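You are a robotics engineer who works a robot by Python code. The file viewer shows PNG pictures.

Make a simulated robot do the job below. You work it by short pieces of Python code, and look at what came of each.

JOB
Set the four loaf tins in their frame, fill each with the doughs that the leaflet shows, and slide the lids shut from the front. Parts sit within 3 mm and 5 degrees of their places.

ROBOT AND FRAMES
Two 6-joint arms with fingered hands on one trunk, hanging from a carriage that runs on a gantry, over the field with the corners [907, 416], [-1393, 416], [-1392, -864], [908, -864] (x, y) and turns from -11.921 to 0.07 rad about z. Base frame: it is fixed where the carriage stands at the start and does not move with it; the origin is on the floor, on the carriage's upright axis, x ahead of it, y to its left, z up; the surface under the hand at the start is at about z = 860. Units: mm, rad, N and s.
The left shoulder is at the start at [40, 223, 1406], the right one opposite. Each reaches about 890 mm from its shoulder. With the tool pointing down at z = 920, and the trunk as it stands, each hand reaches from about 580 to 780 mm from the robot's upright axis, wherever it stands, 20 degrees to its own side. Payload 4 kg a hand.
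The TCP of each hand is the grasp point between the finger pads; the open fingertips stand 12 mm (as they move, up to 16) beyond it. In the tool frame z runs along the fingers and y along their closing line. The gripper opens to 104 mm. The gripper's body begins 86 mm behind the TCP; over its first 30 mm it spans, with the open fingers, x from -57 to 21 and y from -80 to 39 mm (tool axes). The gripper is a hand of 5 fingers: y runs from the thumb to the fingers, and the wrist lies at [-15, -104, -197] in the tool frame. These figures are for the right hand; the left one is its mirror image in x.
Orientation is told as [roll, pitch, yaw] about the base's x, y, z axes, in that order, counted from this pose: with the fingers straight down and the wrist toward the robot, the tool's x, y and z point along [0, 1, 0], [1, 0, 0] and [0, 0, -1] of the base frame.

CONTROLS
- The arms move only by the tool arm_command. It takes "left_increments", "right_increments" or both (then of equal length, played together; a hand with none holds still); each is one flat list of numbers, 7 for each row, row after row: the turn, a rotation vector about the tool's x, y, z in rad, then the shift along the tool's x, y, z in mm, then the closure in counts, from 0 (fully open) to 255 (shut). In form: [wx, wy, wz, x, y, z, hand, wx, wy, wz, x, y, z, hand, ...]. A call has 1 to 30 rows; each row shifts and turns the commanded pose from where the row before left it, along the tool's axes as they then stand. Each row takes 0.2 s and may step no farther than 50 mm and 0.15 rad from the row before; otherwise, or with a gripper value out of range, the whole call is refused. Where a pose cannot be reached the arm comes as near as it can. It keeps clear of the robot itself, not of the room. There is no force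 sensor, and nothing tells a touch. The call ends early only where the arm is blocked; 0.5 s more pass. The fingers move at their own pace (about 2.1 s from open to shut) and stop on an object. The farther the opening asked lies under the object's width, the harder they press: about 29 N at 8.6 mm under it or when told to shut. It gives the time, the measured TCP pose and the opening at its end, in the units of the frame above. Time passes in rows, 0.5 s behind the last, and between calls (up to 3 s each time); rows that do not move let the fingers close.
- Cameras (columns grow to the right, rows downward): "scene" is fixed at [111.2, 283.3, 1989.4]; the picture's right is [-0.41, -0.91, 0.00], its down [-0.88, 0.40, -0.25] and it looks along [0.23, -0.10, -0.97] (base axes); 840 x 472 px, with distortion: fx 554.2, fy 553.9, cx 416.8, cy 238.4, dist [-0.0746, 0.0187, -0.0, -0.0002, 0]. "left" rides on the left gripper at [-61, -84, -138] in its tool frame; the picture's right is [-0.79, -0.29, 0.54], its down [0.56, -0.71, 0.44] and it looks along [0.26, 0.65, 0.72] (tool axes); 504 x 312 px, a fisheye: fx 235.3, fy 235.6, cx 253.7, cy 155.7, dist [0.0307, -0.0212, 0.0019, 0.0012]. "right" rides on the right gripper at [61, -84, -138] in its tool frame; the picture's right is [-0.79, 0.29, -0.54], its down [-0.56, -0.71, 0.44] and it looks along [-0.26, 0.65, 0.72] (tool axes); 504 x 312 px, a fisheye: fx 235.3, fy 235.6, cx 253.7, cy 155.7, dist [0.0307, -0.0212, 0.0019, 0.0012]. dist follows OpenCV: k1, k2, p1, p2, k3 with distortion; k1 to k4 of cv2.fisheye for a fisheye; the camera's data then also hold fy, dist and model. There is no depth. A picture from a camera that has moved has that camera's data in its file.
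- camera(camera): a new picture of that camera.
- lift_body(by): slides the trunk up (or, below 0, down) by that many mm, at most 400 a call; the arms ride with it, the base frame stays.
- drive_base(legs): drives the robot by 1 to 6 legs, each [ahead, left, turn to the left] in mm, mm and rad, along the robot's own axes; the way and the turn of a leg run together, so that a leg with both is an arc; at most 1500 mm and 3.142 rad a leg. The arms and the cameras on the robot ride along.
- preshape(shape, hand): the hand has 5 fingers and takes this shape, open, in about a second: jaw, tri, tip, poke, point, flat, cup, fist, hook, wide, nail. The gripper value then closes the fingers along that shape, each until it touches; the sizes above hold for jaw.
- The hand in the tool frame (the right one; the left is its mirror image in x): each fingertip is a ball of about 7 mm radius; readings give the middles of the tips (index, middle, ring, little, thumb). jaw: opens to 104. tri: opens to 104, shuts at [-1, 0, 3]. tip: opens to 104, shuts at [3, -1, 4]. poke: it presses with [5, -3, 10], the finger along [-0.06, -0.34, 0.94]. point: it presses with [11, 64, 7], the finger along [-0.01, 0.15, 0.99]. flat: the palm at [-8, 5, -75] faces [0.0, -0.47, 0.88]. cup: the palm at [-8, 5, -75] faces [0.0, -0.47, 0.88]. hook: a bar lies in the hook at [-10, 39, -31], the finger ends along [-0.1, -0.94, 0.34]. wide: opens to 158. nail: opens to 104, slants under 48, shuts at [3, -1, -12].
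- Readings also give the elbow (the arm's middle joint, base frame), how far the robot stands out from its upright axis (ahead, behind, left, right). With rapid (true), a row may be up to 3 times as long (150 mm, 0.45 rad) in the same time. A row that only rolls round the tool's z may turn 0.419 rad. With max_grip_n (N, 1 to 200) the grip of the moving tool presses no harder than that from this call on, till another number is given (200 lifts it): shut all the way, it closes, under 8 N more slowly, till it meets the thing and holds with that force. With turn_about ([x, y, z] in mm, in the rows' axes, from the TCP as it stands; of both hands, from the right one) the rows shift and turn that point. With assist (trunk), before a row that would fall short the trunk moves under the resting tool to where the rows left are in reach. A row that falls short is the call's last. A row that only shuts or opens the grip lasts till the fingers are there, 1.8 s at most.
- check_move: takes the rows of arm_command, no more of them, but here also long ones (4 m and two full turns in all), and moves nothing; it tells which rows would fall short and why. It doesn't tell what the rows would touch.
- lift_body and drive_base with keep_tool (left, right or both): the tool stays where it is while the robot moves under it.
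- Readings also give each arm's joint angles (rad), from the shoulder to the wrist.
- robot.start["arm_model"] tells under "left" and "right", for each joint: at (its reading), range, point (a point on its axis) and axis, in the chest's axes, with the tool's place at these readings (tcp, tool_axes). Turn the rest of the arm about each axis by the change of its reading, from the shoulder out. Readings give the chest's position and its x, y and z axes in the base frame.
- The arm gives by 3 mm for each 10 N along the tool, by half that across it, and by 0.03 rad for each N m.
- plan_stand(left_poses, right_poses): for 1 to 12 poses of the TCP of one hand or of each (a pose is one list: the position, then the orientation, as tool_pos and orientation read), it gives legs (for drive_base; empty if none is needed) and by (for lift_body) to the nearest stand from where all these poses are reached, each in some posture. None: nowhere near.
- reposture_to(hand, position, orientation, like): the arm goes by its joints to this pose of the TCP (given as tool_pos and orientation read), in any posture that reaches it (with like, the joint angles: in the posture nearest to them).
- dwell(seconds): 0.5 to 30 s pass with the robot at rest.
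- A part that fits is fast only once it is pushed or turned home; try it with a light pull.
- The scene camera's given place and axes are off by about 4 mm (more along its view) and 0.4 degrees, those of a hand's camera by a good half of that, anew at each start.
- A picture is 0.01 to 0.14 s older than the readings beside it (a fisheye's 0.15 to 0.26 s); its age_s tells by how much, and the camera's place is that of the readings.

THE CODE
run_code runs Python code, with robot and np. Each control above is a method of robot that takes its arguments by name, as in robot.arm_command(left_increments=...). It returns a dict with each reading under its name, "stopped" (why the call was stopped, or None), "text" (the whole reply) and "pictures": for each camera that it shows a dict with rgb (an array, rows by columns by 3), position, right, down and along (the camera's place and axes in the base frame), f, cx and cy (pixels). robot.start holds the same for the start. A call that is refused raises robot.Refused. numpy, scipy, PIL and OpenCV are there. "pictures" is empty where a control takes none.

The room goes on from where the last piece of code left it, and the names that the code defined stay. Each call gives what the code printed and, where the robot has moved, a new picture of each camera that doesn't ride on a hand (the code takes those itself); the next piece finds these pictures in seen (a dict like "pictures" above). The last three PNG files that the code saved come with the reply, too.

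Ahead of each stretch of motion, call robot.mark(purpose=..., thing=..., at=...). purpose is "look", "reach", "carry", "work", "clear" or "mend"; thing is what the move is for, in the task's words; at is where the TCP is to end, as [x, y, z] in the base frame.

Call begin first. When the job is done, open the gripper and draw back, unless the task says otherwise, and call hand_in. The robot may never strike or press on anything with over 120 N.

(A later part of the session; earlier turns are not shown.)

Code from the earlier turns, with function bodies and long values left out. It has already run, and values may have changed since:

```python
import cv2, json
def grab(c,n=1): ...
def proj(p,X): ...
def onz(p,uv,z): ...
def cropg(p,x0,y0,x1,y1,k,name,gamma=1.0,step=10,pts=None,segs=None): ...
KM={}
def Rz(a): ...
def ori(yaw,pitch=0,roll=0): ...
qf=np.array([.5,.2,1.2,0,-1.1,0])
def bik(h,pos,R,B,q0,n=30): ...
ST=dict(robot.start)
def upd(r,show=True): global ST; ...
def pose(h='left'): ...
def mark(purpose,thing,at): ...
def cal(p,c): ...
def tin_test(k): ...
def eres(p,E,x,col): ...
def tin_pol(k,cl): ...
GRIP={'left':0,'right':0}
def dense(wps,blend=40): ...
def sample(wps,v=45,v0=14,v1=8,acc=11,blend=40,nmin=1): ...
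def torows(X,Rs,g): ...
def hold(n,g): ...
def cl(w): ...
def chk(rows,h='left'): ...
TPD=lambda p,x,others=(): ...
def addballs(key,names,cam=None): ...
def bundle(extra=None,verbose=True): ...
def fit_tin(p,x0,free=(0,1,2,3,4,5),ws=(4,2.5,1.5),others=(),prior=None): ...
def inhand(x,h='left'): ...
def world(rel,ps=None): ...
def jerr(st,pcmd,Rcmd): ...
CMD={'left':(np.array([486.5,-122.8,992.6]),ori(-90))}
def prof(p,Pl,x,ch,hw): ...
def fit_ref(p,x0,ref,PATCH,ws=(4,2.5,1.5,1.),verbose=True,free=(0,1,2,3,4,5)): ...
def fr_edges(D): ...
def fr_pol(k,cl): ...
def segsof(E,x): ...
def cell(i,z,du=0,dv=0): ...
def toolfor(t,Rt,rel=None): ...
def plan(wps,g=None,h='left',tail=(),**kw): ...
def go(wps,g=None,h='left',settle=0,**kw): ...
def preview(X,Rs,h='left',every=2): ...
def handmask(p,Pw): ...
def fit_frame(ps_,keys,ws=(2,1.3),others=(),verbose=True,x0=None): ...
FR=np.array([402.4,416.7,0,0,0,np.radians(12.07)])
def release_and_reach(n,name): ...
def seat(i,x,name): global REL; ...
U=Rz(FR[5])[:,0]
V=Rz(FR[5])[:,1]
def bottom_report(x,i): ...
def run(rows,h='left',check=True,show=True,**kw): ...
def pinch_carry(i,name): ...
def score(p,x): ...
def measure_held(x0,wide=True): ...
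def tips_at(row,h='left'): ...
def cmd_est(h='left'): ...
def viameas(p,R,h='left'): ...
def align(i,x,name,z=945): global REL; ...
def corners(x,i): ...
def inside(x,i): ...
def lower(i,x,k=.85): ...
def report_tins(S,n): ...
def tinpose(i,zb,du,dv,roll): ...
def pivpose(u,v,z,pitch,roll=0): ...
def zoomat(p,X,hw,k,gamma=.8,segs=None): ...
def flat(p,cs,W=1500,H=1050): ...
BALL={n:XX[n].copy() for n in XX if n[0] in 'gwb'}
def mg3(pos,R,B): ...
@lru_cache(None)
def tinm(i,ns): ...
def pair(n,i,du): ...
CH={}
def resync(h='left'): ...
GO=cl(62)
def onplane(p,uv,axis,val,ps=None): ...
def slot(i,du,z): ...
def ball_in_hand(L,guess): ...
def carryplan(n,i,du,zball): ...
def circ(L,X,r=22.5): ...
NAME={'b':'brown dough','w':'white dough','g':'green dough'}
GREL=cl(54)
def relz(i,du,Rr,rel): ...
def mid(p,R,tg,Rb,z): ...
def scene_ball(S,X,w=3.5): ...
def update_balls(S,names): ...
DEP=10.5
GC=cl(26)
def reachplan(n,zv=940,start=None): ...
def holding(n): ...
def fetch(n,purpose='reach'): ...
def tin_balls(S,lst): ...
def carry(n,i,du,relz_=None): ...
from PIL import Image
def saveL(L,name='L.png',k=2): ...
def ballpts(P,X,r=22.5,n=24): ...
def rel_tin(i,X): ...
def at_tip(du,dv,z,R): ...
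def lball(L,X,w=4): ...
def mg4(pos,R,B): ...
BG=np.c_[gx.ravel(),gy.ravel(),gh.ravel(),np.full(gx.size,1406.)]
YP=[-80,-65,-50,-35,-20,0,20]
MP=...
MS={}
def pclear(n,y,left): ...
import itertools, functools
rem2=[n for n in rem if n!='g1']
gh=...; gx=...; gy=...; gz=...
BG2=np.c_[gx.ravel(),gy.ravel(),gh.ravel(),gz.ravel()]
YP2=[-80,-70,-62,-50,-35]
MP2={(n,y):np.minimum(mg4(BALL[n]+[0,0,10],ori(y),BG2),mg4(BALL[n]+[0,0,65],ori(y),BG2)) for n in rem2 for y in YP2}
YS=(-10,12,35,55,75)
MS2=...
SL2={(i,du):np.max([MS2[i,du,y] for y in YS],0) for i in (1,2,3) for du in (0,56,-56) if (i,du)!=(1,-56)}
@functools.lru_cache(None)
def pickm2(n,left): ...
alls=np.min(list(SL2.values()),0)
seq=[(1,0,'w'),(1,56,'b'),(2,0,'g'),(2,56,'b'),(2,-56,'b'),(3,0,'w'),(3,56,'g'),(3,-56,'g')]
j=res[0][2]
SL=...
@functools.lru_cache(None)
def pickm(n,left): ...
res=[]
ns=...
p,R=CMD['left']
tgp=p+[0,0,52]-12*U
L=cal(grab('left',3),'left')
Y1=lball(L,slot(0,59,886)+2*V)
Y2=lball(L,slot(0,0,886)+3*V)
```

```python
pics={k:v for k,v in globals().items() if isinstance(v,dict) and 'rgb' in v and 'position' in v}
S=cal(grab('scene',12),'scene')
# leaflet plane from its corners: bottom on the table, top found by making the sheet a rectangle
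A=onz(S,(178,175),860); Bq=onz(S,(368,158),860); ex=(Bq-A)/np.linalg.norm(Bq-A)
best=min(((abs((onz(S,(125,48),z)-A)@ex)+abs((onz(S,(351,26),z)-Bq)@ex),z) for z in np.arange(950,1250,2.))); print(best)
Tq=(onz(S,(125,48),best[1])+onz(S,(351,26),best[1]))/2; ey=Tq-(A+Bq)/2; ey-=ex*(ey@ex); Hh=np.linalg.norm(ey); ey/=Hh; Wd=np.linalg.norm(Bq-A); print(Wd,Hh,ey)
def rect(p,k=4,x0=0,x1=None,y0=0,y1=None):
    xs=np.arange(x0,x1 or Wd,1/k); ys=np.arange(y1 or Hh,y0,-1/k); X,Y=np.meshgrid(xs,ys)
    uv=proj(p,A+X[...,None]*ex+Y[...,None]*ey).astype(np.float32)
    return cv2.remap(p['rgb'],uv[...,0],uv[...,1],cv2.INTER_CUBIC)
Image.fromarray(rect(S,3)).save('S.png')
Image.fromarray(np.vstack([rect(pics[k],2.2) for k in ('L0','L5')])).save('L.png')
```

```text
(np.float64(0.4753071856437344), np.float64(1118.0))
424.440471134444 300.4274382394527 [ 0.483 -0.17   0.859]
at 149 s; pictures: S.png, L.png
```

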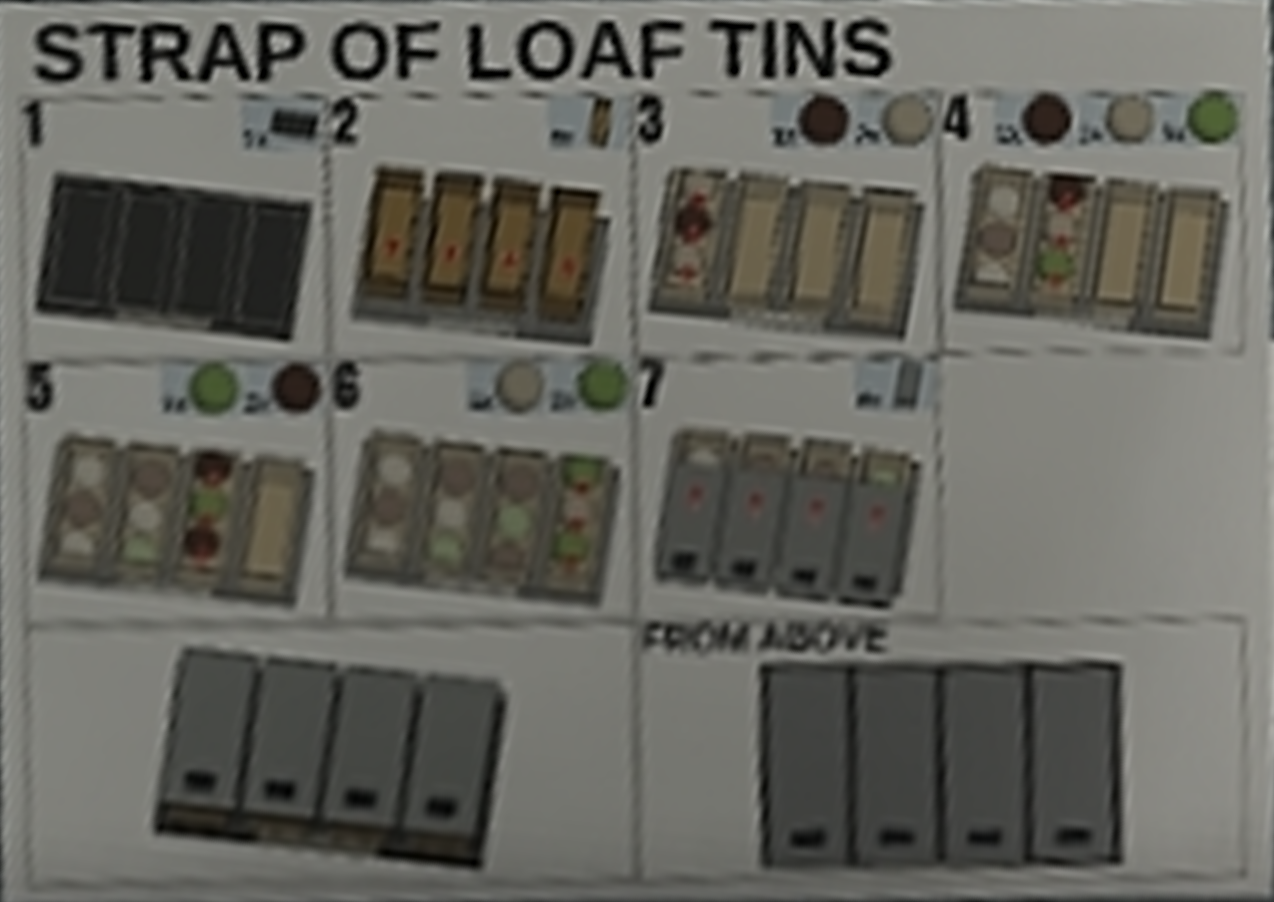

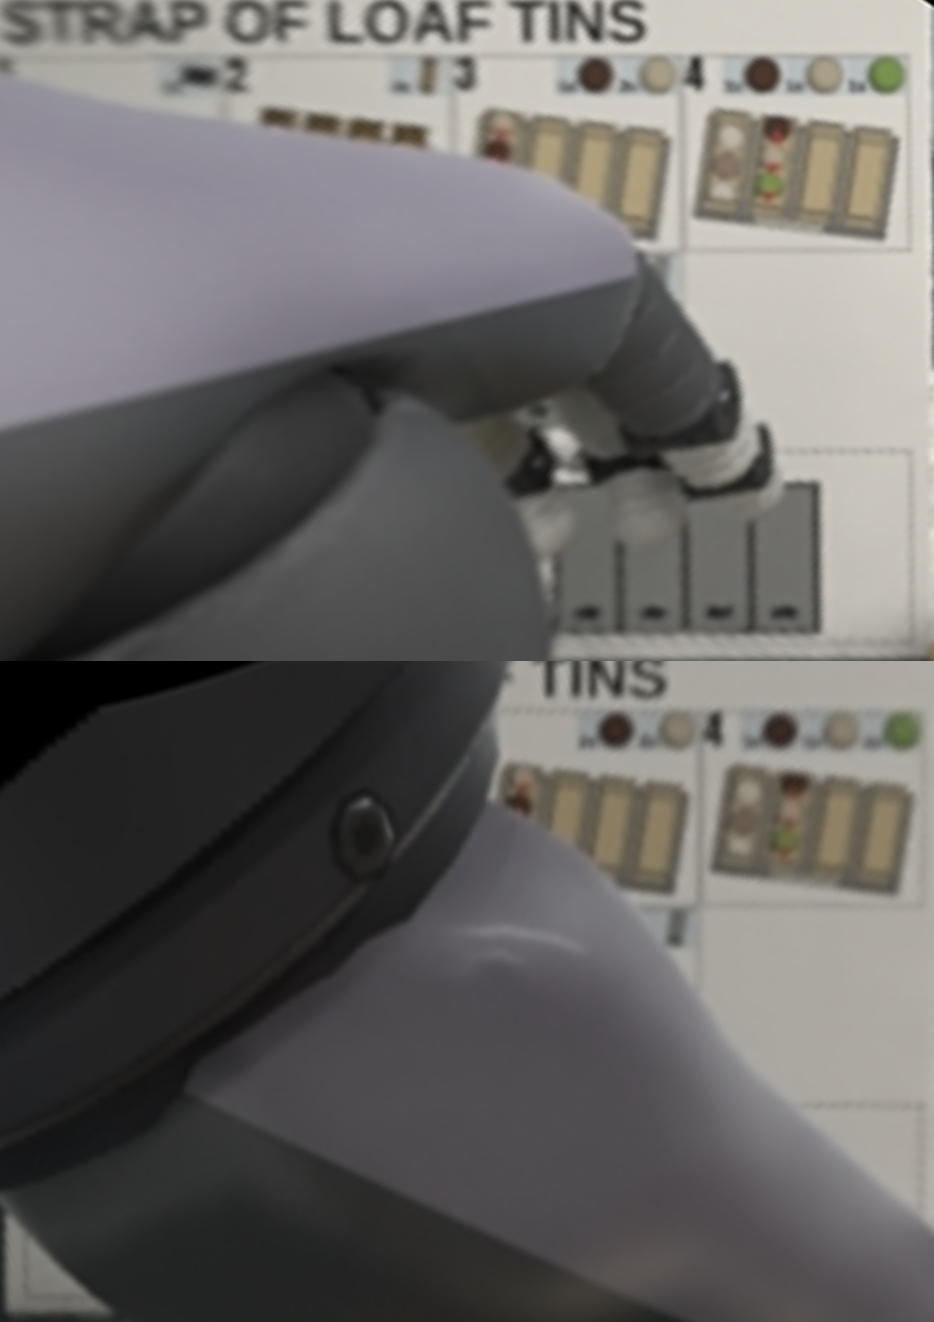

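```python
tipc=np.array(ST['left_fingertips'][0])+[.3,.3,.6]; print(tipc)
for yw,pt in [(30,-8),(35,-6),(26,-8),(40,-4)]:
    Rn=ori(yw,pt)
    a=viameas(at_tip(70.5,0.7,915,Rn),Rn); b=(a[0]-7*U,a[1]); a0=viameas(at_tip(70.5,0.7,930,Rn),Rn)
    rows1,X,Rs=plan([a0+(8,),a],0,v=20,v0=10,v1=4,acc=5,tail=(.7,)); ok=chk(rows1); print(yw,pt,ok); preview(X,Rs,every=4)
    if ok[0]: break
assert ok[0]
mark('mend','white dough',b[0]); run(rows1+hold(1,0),check=False)
p,R=pose(); ft=np.array(ST['left_fingertips']); print(ft[0],rel_tin(0,p+R@ft[0]),(p+R@ft[0])[2])
L=cal(grab('left',3),'left')
cropg(L,200,130,360,312,6,'L.png',gamma=.7,step=0,segs=circ(L,slot(0,56,886)+.5*V,23.2)+circ(L,Y2[0],23.2),pts=[p+R@ft[0]])
```

```text
[ -3.9 -12.7  -1.8]
30 -8 (True, 'every row is in reach')
0 [417. 549. 957.] [-0.01  1.13  0.89  1.55 -0.58 -0.46] [0.43]
4 [438. 555. 943.] [ 0.13  1.02  0.81  1.21 -0.54 -0.21] [0.39]
8 [458. 560. 919.] [ 0.41  0.89  0.52  0.98 -0.48 -0.19] [0.17]
10 [458. 560. 914.] [ 0.47  0.88  0.45  1.01 -0.47 -0.28] [0.1]
t 151.0 L [457.0, 560.3, 914.0] [ 0.17 -7.85 30.08] w 0.2 q [ 0.468  0.88   0.454  1.    -0.48  -0.262]
   rows 11 meas-cmd [-0.7  0.1 -0.5] [-0.11  0.29  0.12]
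[ -4.2 -13.   -2.4] [71.5 -0.2] 914.5895858241158
at 151 s; pictures: scene, L.png
```

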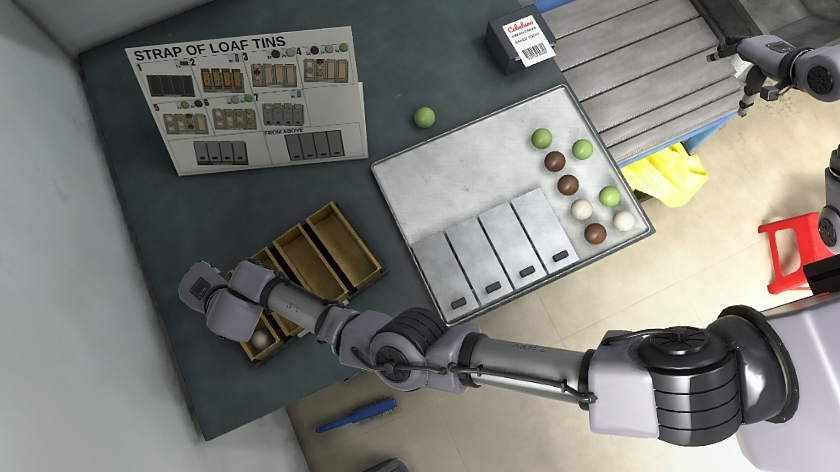

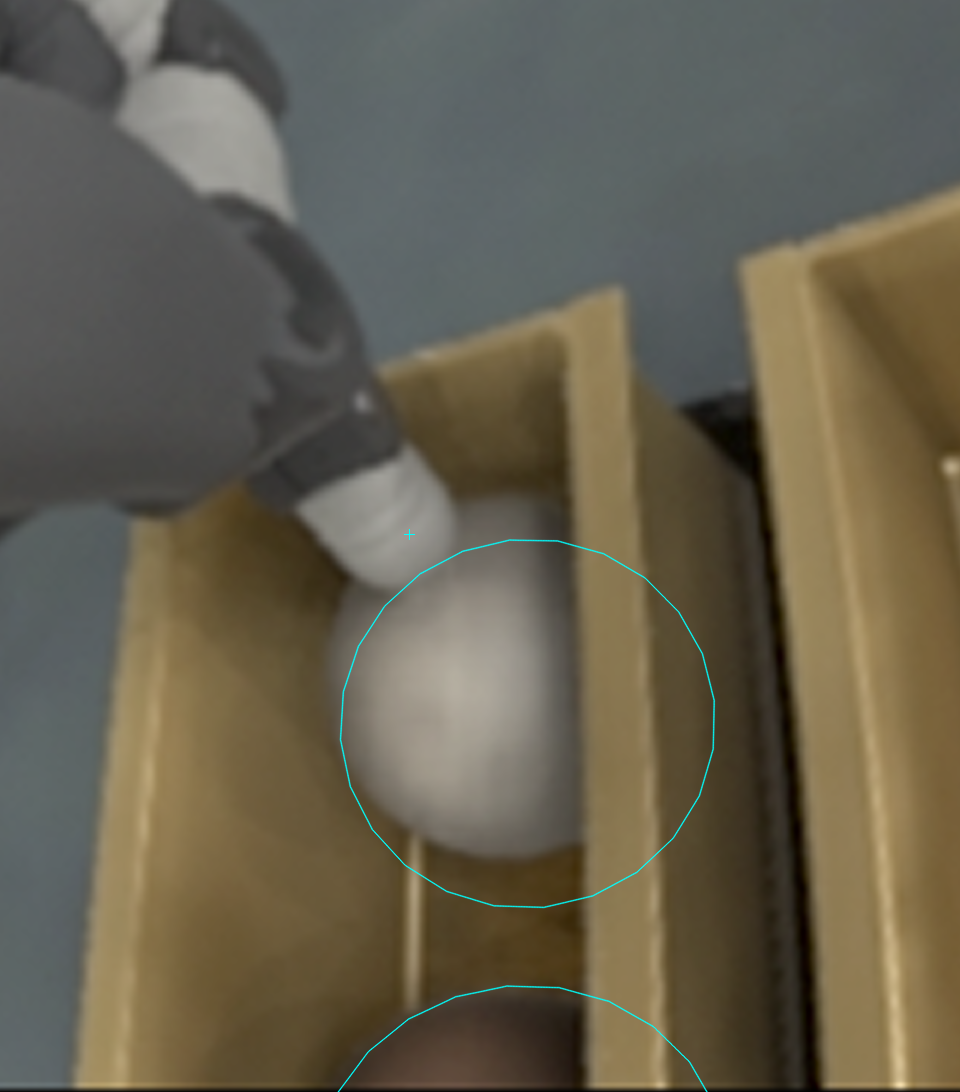

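```python
p,R=CMD['left']
go([(p-7*U+[0,0,-1],R)],0,v=3,v0=3,v1=3,settle=1)
p,R=pose(); ft=np.array(ST['left_fingertips']); print(ft[0],rel_tin(0,p+R@ft[0]),(p+R@ft[0])[2])
L=cal(grab('left',3),'left')
Y1=lball(L,slot(0,58,886)+1*V); print(rel_tin(0,Y1[0]),Y1[1:])
cropg(L,200,130,360,312,6,'L.png',gamma=.7,step=0,segs=circ(L,slot(0,56,886)+.5*V,23.2)+circ(L,Y2[0],23.2),pts=[p+R@ft[0]])
```

```text
t 152.3 L [450.6, 560.1, 914.6] [ 0.23 -7.85 30.02] w 0.2 q [ 0.339  0.894  0.588  0.967 -0.48  -0.119]
   rows 4 meas-cmd [-0.3  1.4  1.1] [-0.06  0.32  0.07]
[ -4.4 -15.1  -4. ] [63.   0.1] 916.4828190993995
[58.7  4.3] (np.float64(23.010480086922744), np.float64(0.14815071115219983))
at 152 s; pictures: scene, L.png
```

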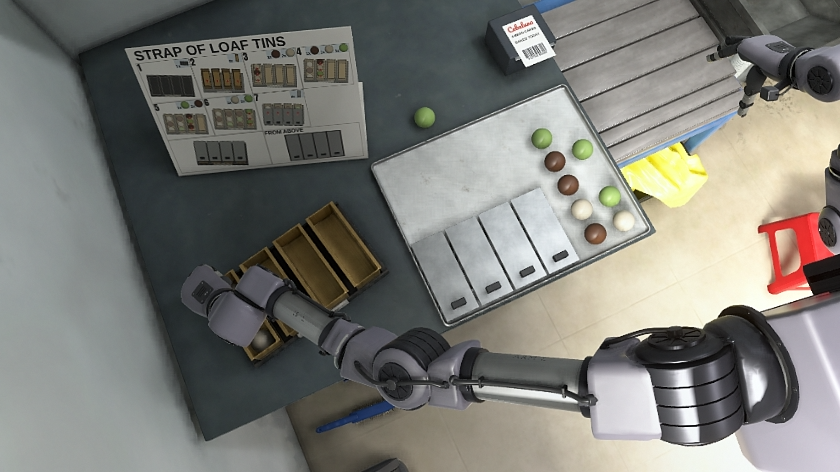

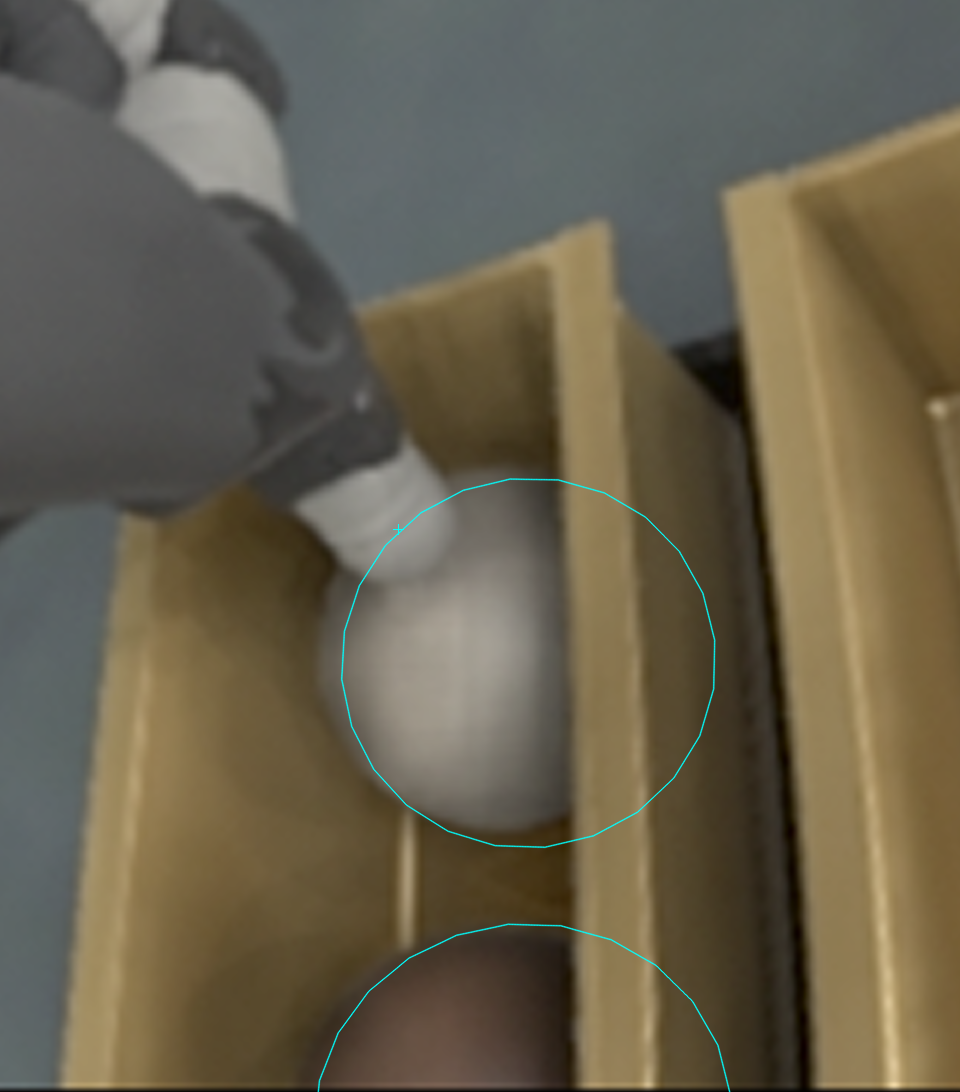

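```python
p,R=CMD['left']
rowsA,X,Rs=plan([(p-4*U+[0,0,-1],R)],0,v=3,v0=3,v1=3)
run(rowsA)
p,R=CMD['left']; tgp=p+[0,0,48]-14*U-22*V
mark('clear','white dough',tgp)
go([(p+[0,0,26],R,10),(tgp,ori(18,-2))],0,v=24,v0=10,v1=12)
r=upd(robot.preshape(shape='tri',hand='left')); GRIP['left']=0; print(ST['left_fingertips'])
L=cal(grab('left',3),'left'); S=cal(grab('scene',4),'scene')
Y1=lball(L,slot(0,57,886)+2*V); Y2=lball(L,slot(0,0,886)+2*V)
print(rel_tin(0,Y1[0]),Y1[1:],rel_tin(0,Y2[0]),Y2[1:])
cropg(L,150,130,360,312,5,'L.png',gamma=.7,step=0,segs=circ(L,slot(0,56,886),23.2)+circ(L,slot(0,0,886),23.2))
```

```text
t 153.3 L [446.4, 559.6, 914.1] [ 0.23 -7.85 30.02] w 0.2 q [ 0.302  0.901  0.623  0.963 -0.476 -0.084]
   rows 2 meas-cmd [-0.6  1.7  1.6] [-0.06  0.32  0.07]
t 155.1 L [435.7, 533.8, 960.1] [-0.06 -2.12 17.99] w 0.2 q [ 0.065  1.066  0.948  1.19  -0.66  -0.115]
   rows 6 meas-cmd [-2.2  0.3 -0.4] [-0.02 -0.13 -0.01]
t 156.0 L [435.9, 533.7, 960.1] [-0.29 -2.18 18.05] w 14.5 q [ 0.066  1.066  0.946  1.192 -0.66  -0.115]
[[-5.4, 8.4, 5.6], [10.2, 53.8, 4.5], [26.0, -7.7, -56.0], [41.4, -10.0, -61.4], [-18.5, 47.0, -30.1]]
[55.3 -0.1] (np.float64(20.473500783487808), np.float64(0.4467862480186856)) [0.1 3. ] (np.float64(23.095127641393624), np.float64(0.27743052786656286))
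at 159 s; pictures: scene, L.png
```

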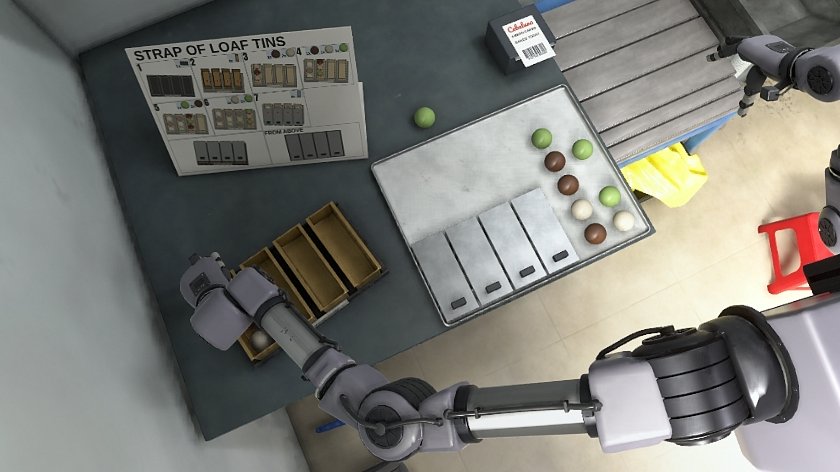

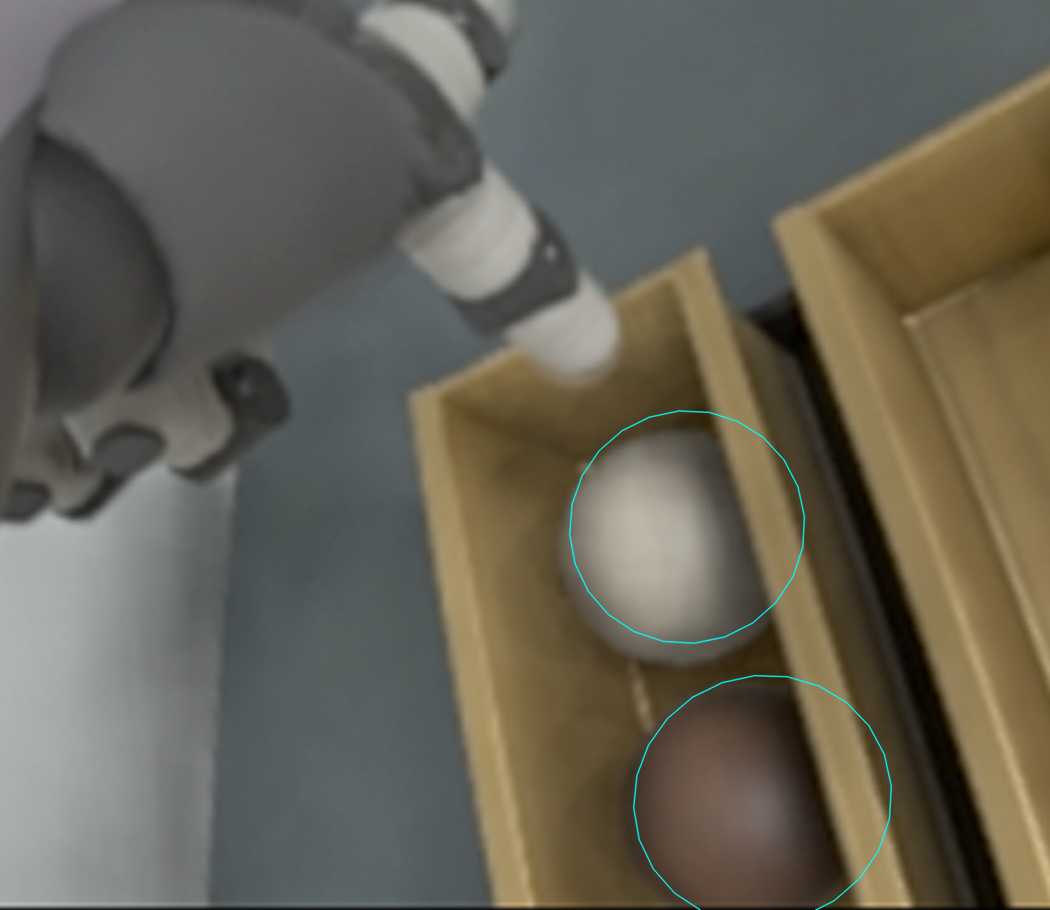

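```python
r=robot.camera(camera='left'); print([k for k in r.keys()][:30]); print(r.get('left_fingertips'))
L=cal(grab('left',2),'left'); saveL(L)
CH['g1']=(0,-12,-30)
rows,X,Rs=reachplan('g1'); print(len(rows),chk(rows)); preview(X,Rs,every=4)
print(relz(1,-56,ori(-30),np.array([.7,-.7,DEP])))
```

```text
['stopped', 'text', 'taken', 'pictures']
None
18 (True, 'every row is in reach')
0 [438. 533. 960.] [ 0.08  1.06  0.94  1.18 -0.67 -0.12] [0.52]
4 [475. 438. 960.] [ 0.01  0.99  1.24  0.91 -0.73  0.15] [0.58]
8 [538. 274. 960.] [ 0.21  0.66  1.41  0.56 -1.    0.14] [0.85]
12 [600. 110. 949.] [ 0.46  0.28  1.27  0.28 -1.09 -0.04] [0.68]
16 [633.  24. 895.] [ 0.63  0.1   0.87  0.17 -0.86 -0.14] [0.51]
18 [633.  24. 886.] [ 0.64  0.1   0.83  0.17 -0.83 -0.15] [0.48]
926.5
at 163 s; pictures: scene, L.png
```

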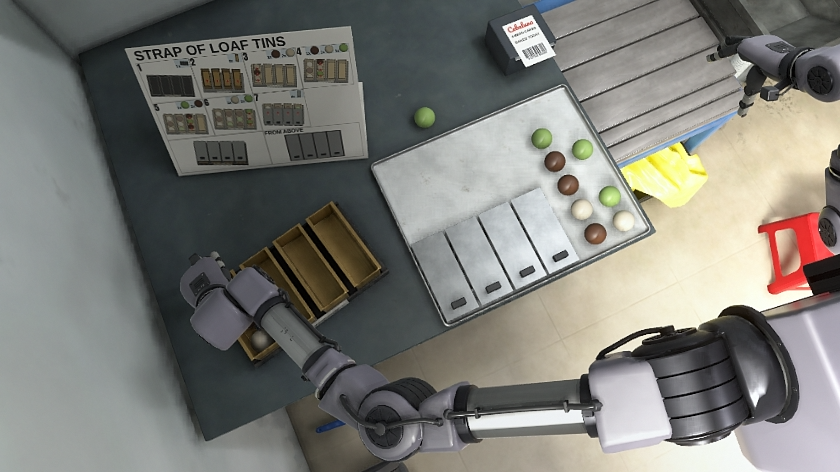

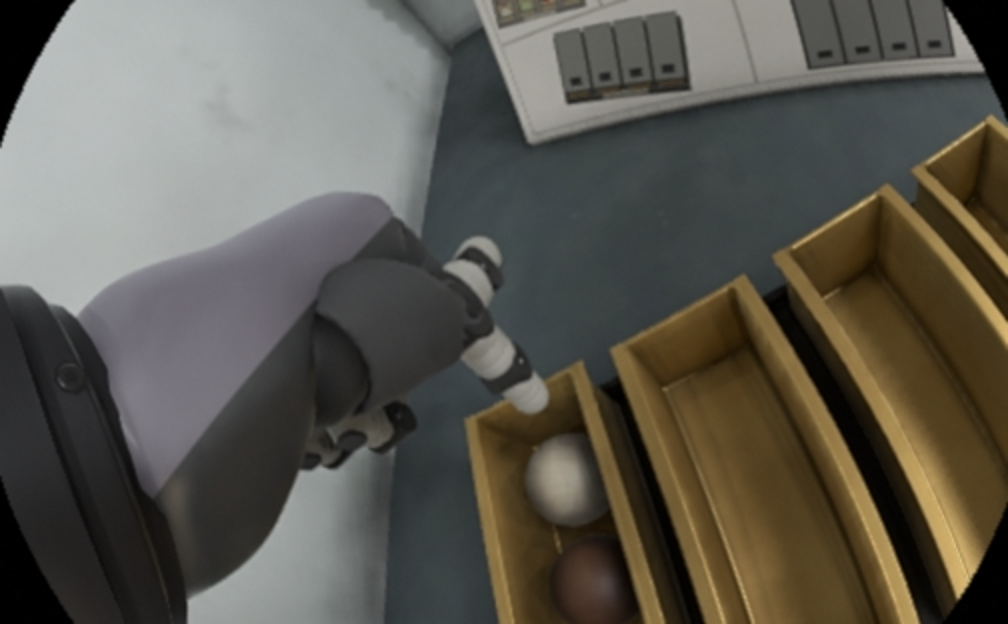

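```python
mark('mend','left hand',pose()[0])
r=upd(robot.preshape(shape='hook',hand='left')); print(ST['left_fingertips'])
L=cal(grab('left',2),'left'); saveL(L)
```

```text
t 165.0 L [435.9, 533.7, 960.1] [-0.29 -2.18 18.05] w 39.9 q [ 0.066  1.066  0.946  1.19  -0.66  -0.115]
[[-9.0, 32.7, -17.2], [9.6, 37.7, -9.5], [29.5, 33.9, -12.7], [49.3, 25.0, -26.9], [-48.1, 49.3, -41.9]]
at 165 s; pictures: scene, L.png
```

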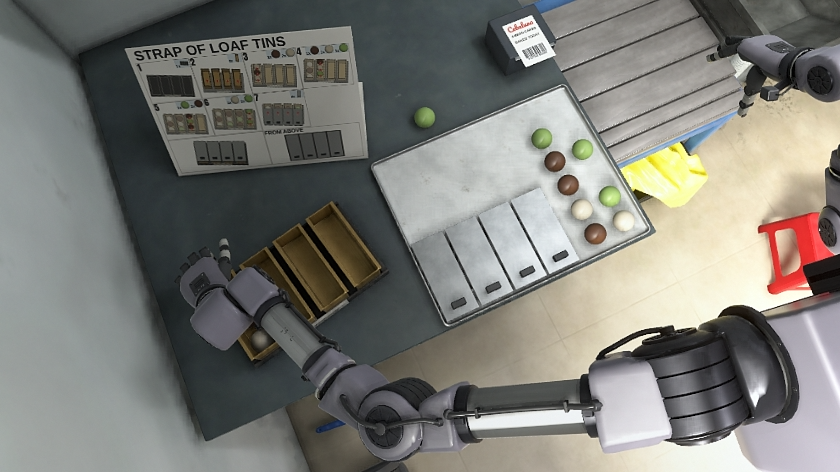

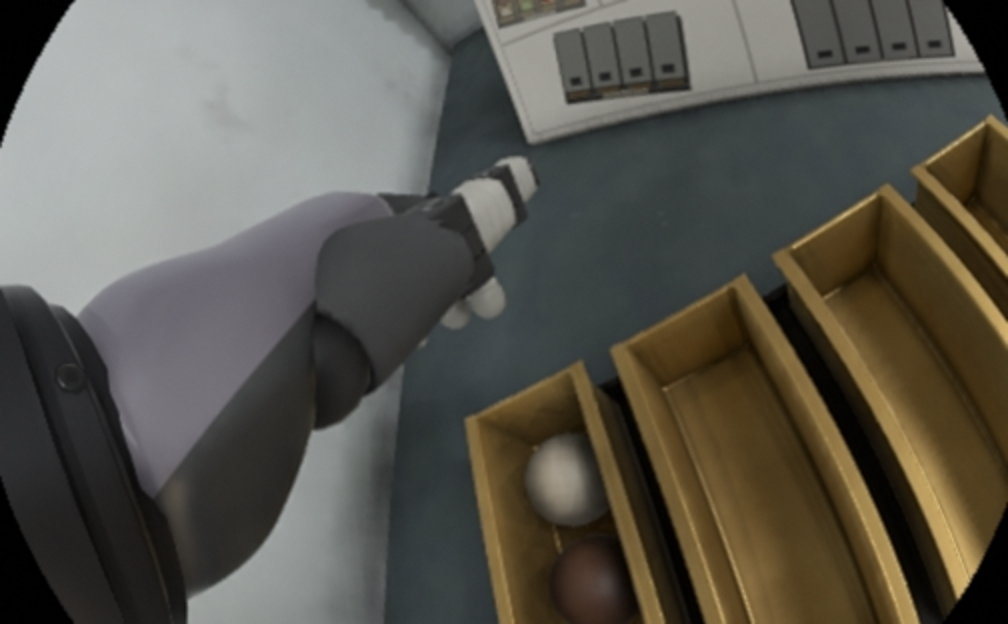

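```python
r=upd(robot.preshape(shape='tri',hand='left')); GRIP['left']=0; print(ST['left_fingertips'])
L=cal(grab('left',2),'left'); saveL(L)
Y1=lball(L,slot(0,54,886)+3*V); Y2=lball(L,slot(0,0,886)+3*V)
print(rel_tin(0,Y1[0]),Y1[1:],rel_tin(0,Y2[0]),Y2[1:])
```

```text
t 165.9 L [435.9, 533.7, 960.0] [-0.17 -2.29 17.99] w 97.2 q [ 0.066  1.066  0.946  1.19  -0.66  -0.115]
[[-11.2, 58.9, 1.7], [10.2, 58.3, 4.5], [25.7, -6.4, -50.0], [41.5, -7.7, -57.0], [-8.2, -54.0, 2.8]]
[53.6  2.4] (np.float64(24.22566491344898), np.float64(0.3010480321988835)) [-0.   2.9] (np.float64(23.082255294202568), np.float64(0.2567335752095356))
at 166 s; pictures: scene, L.png
```

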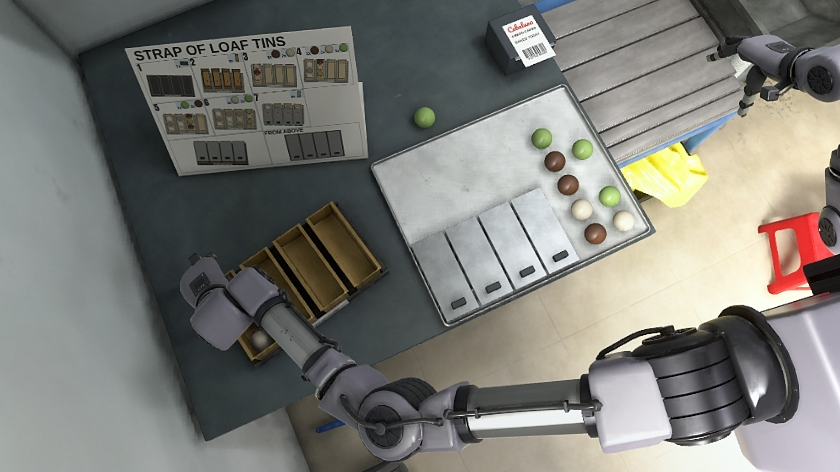

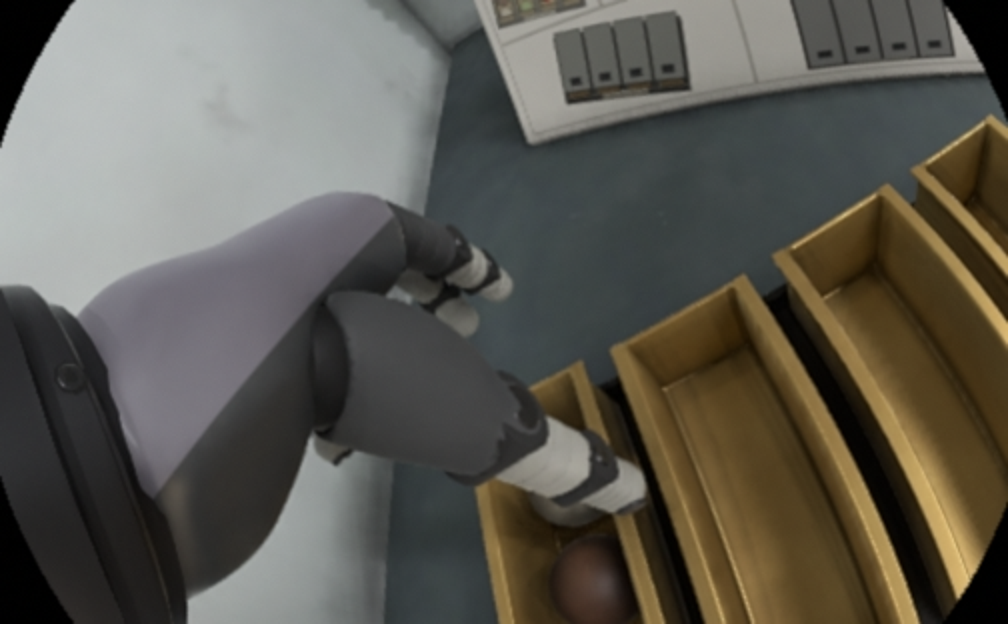

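```python
n='g1'; pt,yb,ys=CH[n]; Rb=ori(yb,pt); tg=BALL[n]-Rb@[0,0,DEP]
rows,X,Rs=plan([(np.array([535,150,958.]),ori(-4),70),(np.r_[tg[:2],938],Rb,28),(tg,Rb)],GO,v=46,v0=12,v1=7,tail=(.7,)); ok,t=chk(rows); assert ok,t
mark('reach','green dough',tg); run(rows,check=False); print(ST['left_fingertips'])
e=pose()[0]-tg; assert np.linalg.norm(e)<5
run(hold(1,GC),check=False,max_grip_n=8); print(ST['left_fingertips'])
L,c=holding(n); saveL(L)
S=cal(grab('scene',6),'scene'); tin_balls(S,[(0,56),(0,0),(0,-56)]); report_tins(S,4)
cropg(S,200,265,290,365,9,'S.png',gamma=.7,step=0,segs=circ(S,slot(0,-56,886))+circ(S,slot(0,0,886))+circ(S,slot(0,56,886)))
```

```text
t 169.9 L [632.3, 24.5, 886.6] [ -0.06  -0.11 -11.75] w 61.4 q [ 0.634  0.103  0.84   0.175 -0.834 -0.147]
   rows 18 meas-cmd [-1.1  0.4  0.2] [-0.08 -0.1   0.25]
[[-9.8, 38.3, 4.6], [10.3, 37.8, 4.2], [25.6, -6.9, -56.5], [42.2, -10.1, -61.2], [-0.9, -39.7, 3.4]]
t 171.4 L [632.5, 24.9, 887.6] [ -0.06  -0.11 -11.63] w 33.6 q [ 0.634  0.103  0.843  0.173 -0.836 -0.147]
   rows 1 meas-cmd [-0.9  0.8  1.2] [-0.08 -0.1   0.37]
[[-7.9, 24.5, 4.5], [9.6, 23.3, 3.7], [25.9, -6.8, -60.0], [42.1, -9.2, -66.0], [0.0, -26.5, 3.4]]
tin 0 56 at [52.   2.6] r 22.9 0.11
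tin 0 0 at [-0.8  1.9] r 23.2 0.21
tin 0 -56 at [-57.4  -0.7] r 19.0 0.27
0 1.7 1.1 12.15
1 -0.4 1.3 12.22
2 0.7 0.6 12.39
3 0.2 1.0 12.18
at 171 s; pictures: scene, L.png, S.png
```

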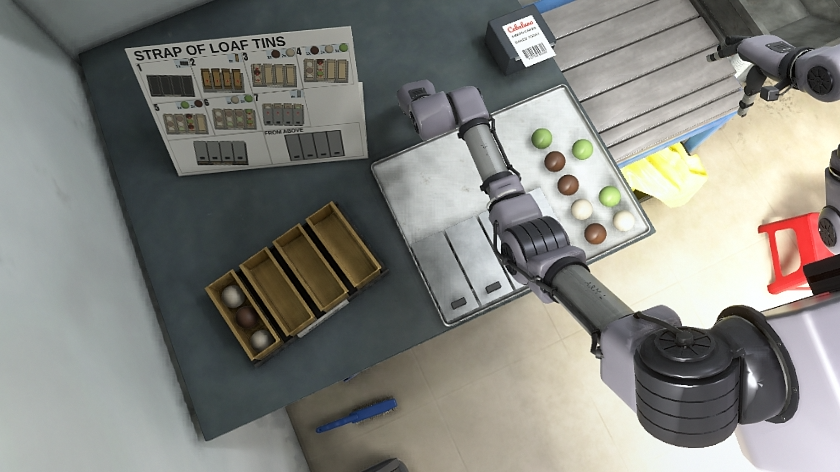

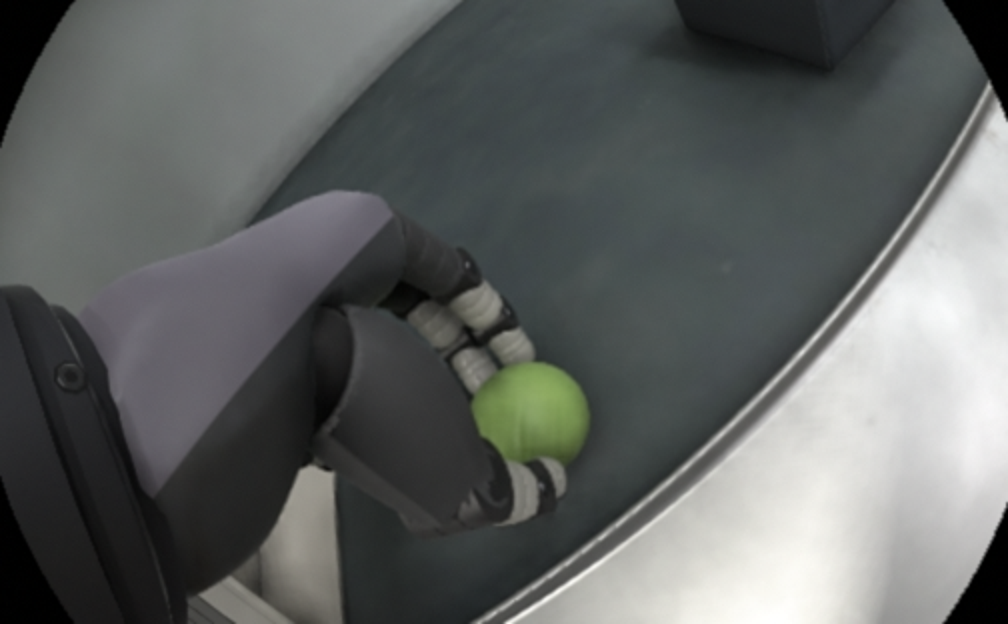

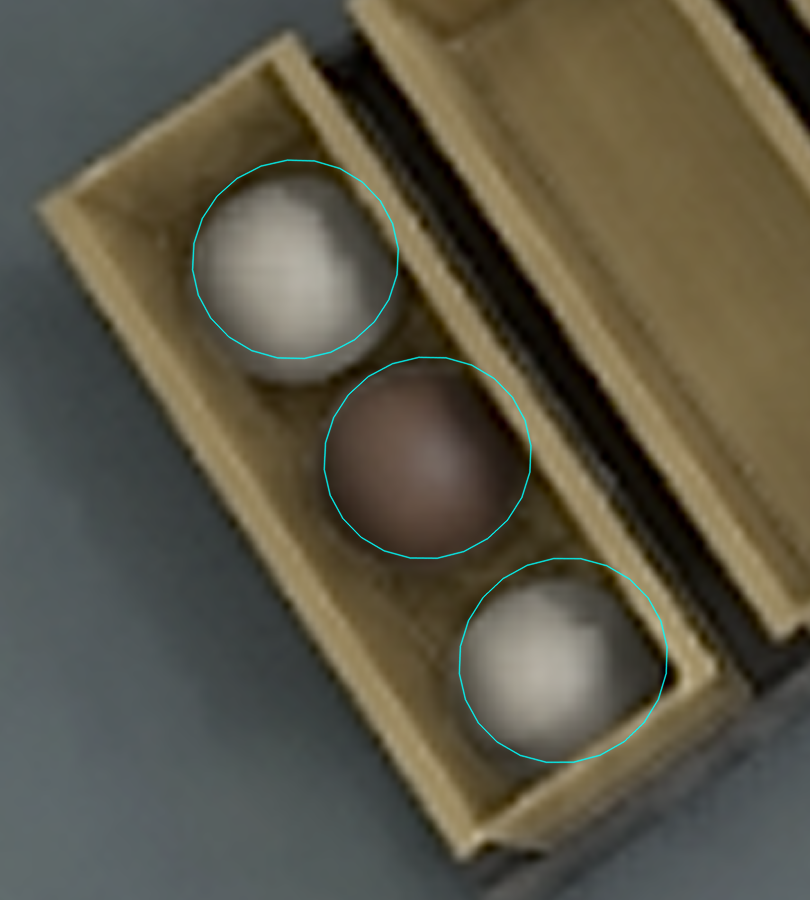

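```python
def carry2(n,i,du,bias=(.7,-1.3),zt=964):
    pt,yb,ys=CH[n]; p,R=CMD['left']; Rr=ori(ys,pt); rel=np.array([.7,-.7,DEP])
    z=relz(i,du,Rr,rel)+(.5 if abs(du)>1 or abs(ys-12)>9 else 0); tg=slot(i,du,z)-Rr@rel; tc=tg+bias[0]*U+bias[1]*V
    w=[(np.r_[p[:2],946],R,25)] if p[2]<930 else []
    rows,X,Rs=plan(w+[mid(p,R,tc,Rr,zt),(np.r_[tc[:2],zt],Rr,14),(tc,Rr)],GC,v=46,v0=10,v1=7,tail=(.7,)); 
    return rows,X,Rs,tg,z
def place(n,i,du,**kw):
    rows,X,Rs,tg,z=carry2(n,i,du,**kw); ok,t=chk(rows); assert ok,t
    mark('carry',NAME[n[0]],tg); run(rows+hold(1,GC),check=False)
    e=(pose()[0]-tg)@Rz(FR[5]); print('   ball z',z,'off',e.round(1),'w',ST['left_gripper_width'])
    L,c=holding(n); p,R=pose(); Y=lball(L,p+R@[.7,-.7,DEP]); print('   held at',rel_tin(i,Y[0]),np.round(Y[1:],2),c.round(0))
    return e,L
def release(n):
    mark('clear',NAME[n[0]],pose()[0]); run(hold(1,GREL)+hold(1,GREL),check=False)
e,L=place('g1',1,-56); saveL(L)
if np.abs(e[:2]).max()<1.8 and 24<ST['left_gripper_width']<36:
    release('g1'); L=cal(grab('left',2),'left'); S=cal(grab('scene',4),'scene'); tin_balls(S,[(1,-56)])
    cropg(L,150,130,380,312,4,'L2.png',gamma=.7,step=0,segs=circ(L,slot(1,-56,886),23))
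```

```text
t 175.4 L [339.1, 443.6, 939.1] [ -0.23   0.   -29.97] w 28.3 q [-0.468  1.347  1.15   2.307 -0.73  -1.309]
   rows 19 meas-cmd [-0.8  0.5  1.6] [-0.2   0.11  0.03]
   ball z 927.0 off [-0.  -0.6  1.6] w 28.3
   held at [-58.1  -2.1] [20.69  0.47] [133. 157.  99.]
t 177.2 L [339.2, 443.8, 939.4] [ -0.23   0.   -29.97] w 53.2 q [-0.471  1.349  1.152  2.309 -0.728 -1.309]
   rows 2 meas-cmd [-0.7  0.7  1.9] [-0.2   0.11  0.03]
tin 1 -56 at [-56.3  -2.1] r 21.0 0.28
at 177 s; pictures: scene, L.png, L2.png
```

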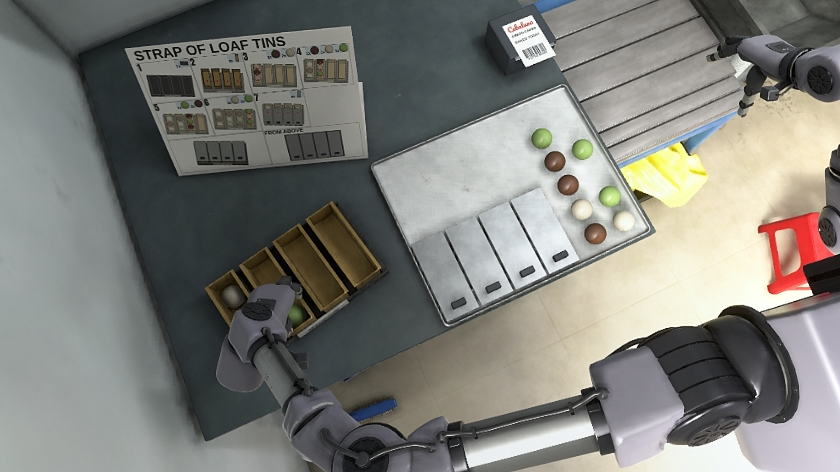

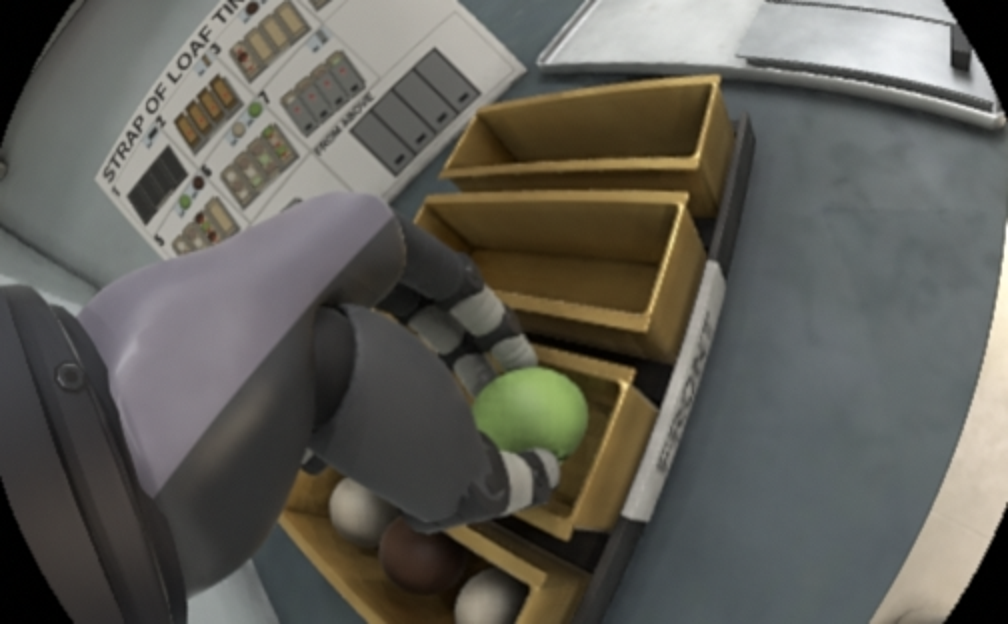

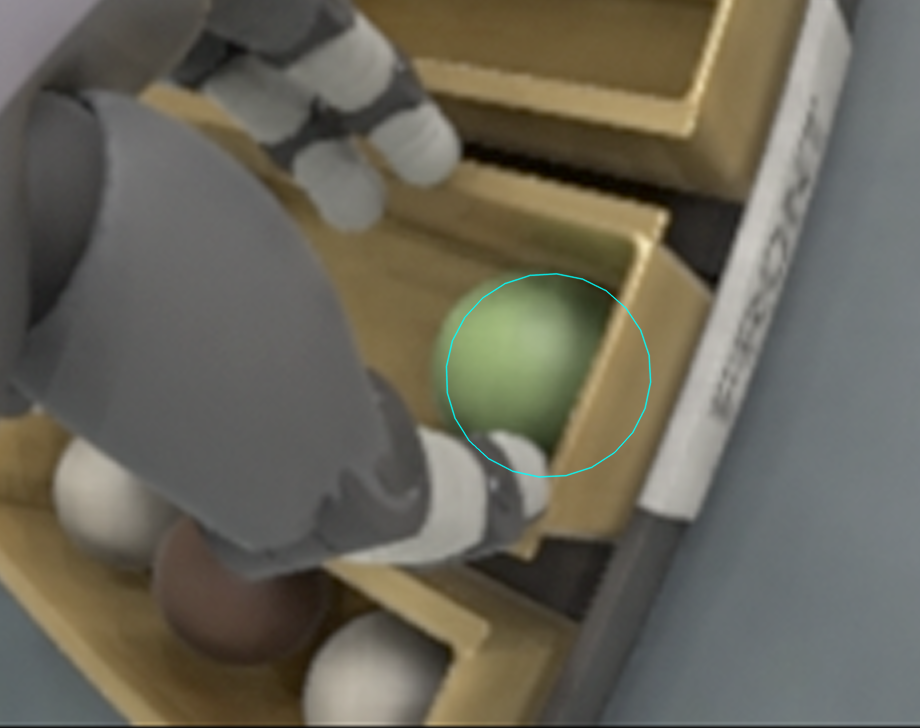

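```python
def track(X,Rs,B,q):
    out=[]; Qs=[]
    for x,R in zip(X,Rs):
        Q,m=bik('left',x[None],R,[B],q,n=8); q=Q[0]; Qs.append(q)
        out.append([m[0] if m[0]<-.15 else 9, (q[1]+.22)*2, q[2]-.3, abs(q[4])-.15, 2*np.minimum(q-KM['left']['rg'][:,0],KM['left']['rg'][:,1]-q).min()])
    return np.array(out),np.array(Qs)
def simjob(n,i,du,yb,ys,B):
    Rb=ori(yb); Rr=ori(ys); p=BALL[n]+[0,0,DEP]; tg=slot(i,du,902 if (du==0 and abs(ys-12)<9) else 937)
    X,Rs=sample([(p,Rb),(np.r_[p[:2],946],Rb,25),mid(p,Rb,tg,Rr,964),(np.r_[tg[:2],964],Rr,14),(tg,Rr)],v=46,v0=10,v1=7)
    q=bik('left',p[None],Rb,[B],qf)[0][0]; o,Q=track(X,Rs,B,q); return o.min(0),np.abs(np.diff(Q,axis=0)).max(),Q,len(X)
B2=[-290,-80,-.62,1406]
for n,i,du,yb,yss in [('w3',1,0,-50,(-10,0,55,65)),('b2',1,56,-50,(25,35,45)),('g2',2,0,-35,(-10,45,55)),('b3',2,56,-45,(12,25)),('b4',2,-56,-50,(-30,65,75)),('w4',3,0,-80,(12,20)),('g3',3,56,-50,(0,12)),('g4',3,-56,-70,(-30,45,55))]:
    for ys in yss:
        o,dq,Q,nr=simjob(n,i,du,yb,ys,B2); print(n,ys,o.round(2),round(dq,2),nr,Q[-1].round(2))
```

```text
w3 -10 [-0.29  0.48  0.04 -0.07  0.44] 0.6 21 [-0.17  1.1   0.34 -0.84  0.74  1.85]
w3 0 [-0.31  0.48  0.26 -0.1   0.41] 0.62 21 [-0.39  1.14  0.56 -0.79  0.52  2.14]
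w3 55 [-0.26  0.48  0.84  0.55  0.54] 0.34 21 [-0.41  1.14  1.14  0.58 -0.87  1.59]
w3 65 [-0.23  0.48  0.78  0.71  0.65] 0.35 21 [-0.27  1.09  1.08  0.53 -1.03  1.64]
b2 25 [9.   0.74 0.39 0.4  1.1 ] 0.15 21 [ 0.04  1.06  0.69  0.91 -0.6   0.44]
b2 35 [9.   0.74 0.41 0.51 1.1 ] 0.15 21 [ 0.05  1.03  0.71  0.7  -0.66  0.74]
b2 45 [9.   0.74 0.38 0.6  1.1 ] 0.16 21 [ 0.12  0.99  0.68  0.54 -0.75  0.95]
g2 -10 [-0.25  0.72  0.31 -0.14  0.14] 0.5 19 [-0.55  1.3   1.19  1.58 -0.32 -0.03]
g2 45 [9.   0.72 0.31 0.59 1.09] 0.17 19 [-0.34  1.09  1.28  0.46 -0.94  1.52]
g2 55 [9.   0.72 0.31 0.59 1.09] 0.17 19 [-0.23  1.03  1.25  0.41 -1.09  1.59]
b3 12 [9.   0.59 0.63 0.46 0.96] 0.13 19 [-0.04  1.05  0.93  0.9  -0.62  0.41]
b3 25 [9.   0.59 0.65 0.56 0.96] 0.13 19 [-0.02  1.01  0.95  0.64 -0.71  0.79]
b4 -30 [-0.35  0.26  0.75 -0.07  0.3 ] 0.63 19 [-0.88  1.3   1.05 -0.06  0.45  1.43]
b4 65 [-0.23  0.26  1.2   0.93  0.62] 0.25 21 [-0.51  1.15  1.5   0.49 -1.21  1.99]
b4 75 [9.   0.26 1.14 1.   0.62] 0.19 22 [-0.36  1.06  1.44  0.47 -1.37  2.01]
w4 12 [9.   0.25 0.96 0.47 0.61] 0.2 20 [-0.23  0.95  1.26  0.5  -0.67  0.9 ]
w4 20 [9.   0.25 0.96 0.61 0.61] 0.2 20 [-0.2   0.92  1.26  0.4  -0.76  1.05]
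g3 0 [9.   0.51 0.49 0.54 0.88] 0.13 19 [ 0.04  0.98  1.03  0.88 -0.69  0.25]
g3 12 [9.   0.51 0.49 0.6  0.88] 0.14 19 [ 0.04  0.95  1.06  0.63 -0.75  0.6 ]
g4 -30 [-0.26  0.37  0.82 -0.11  0.42] 0.52 18 [-0.68  1.25  1.12 -0.62  0.38  1.89]
g4 45 [9.   0.37 1.05 1.01 0.73] 0.19 21 [-0.41  1.03  1.6   0.32 -1.17  1.71]
g4 55 [9.   0.37 1.05 1.03 0.73] 0.17 22 [-0.29  0.95  1.56  0.29 -1.33  1.75]
at 177 s; pictures: none, as the robot has not moved
```

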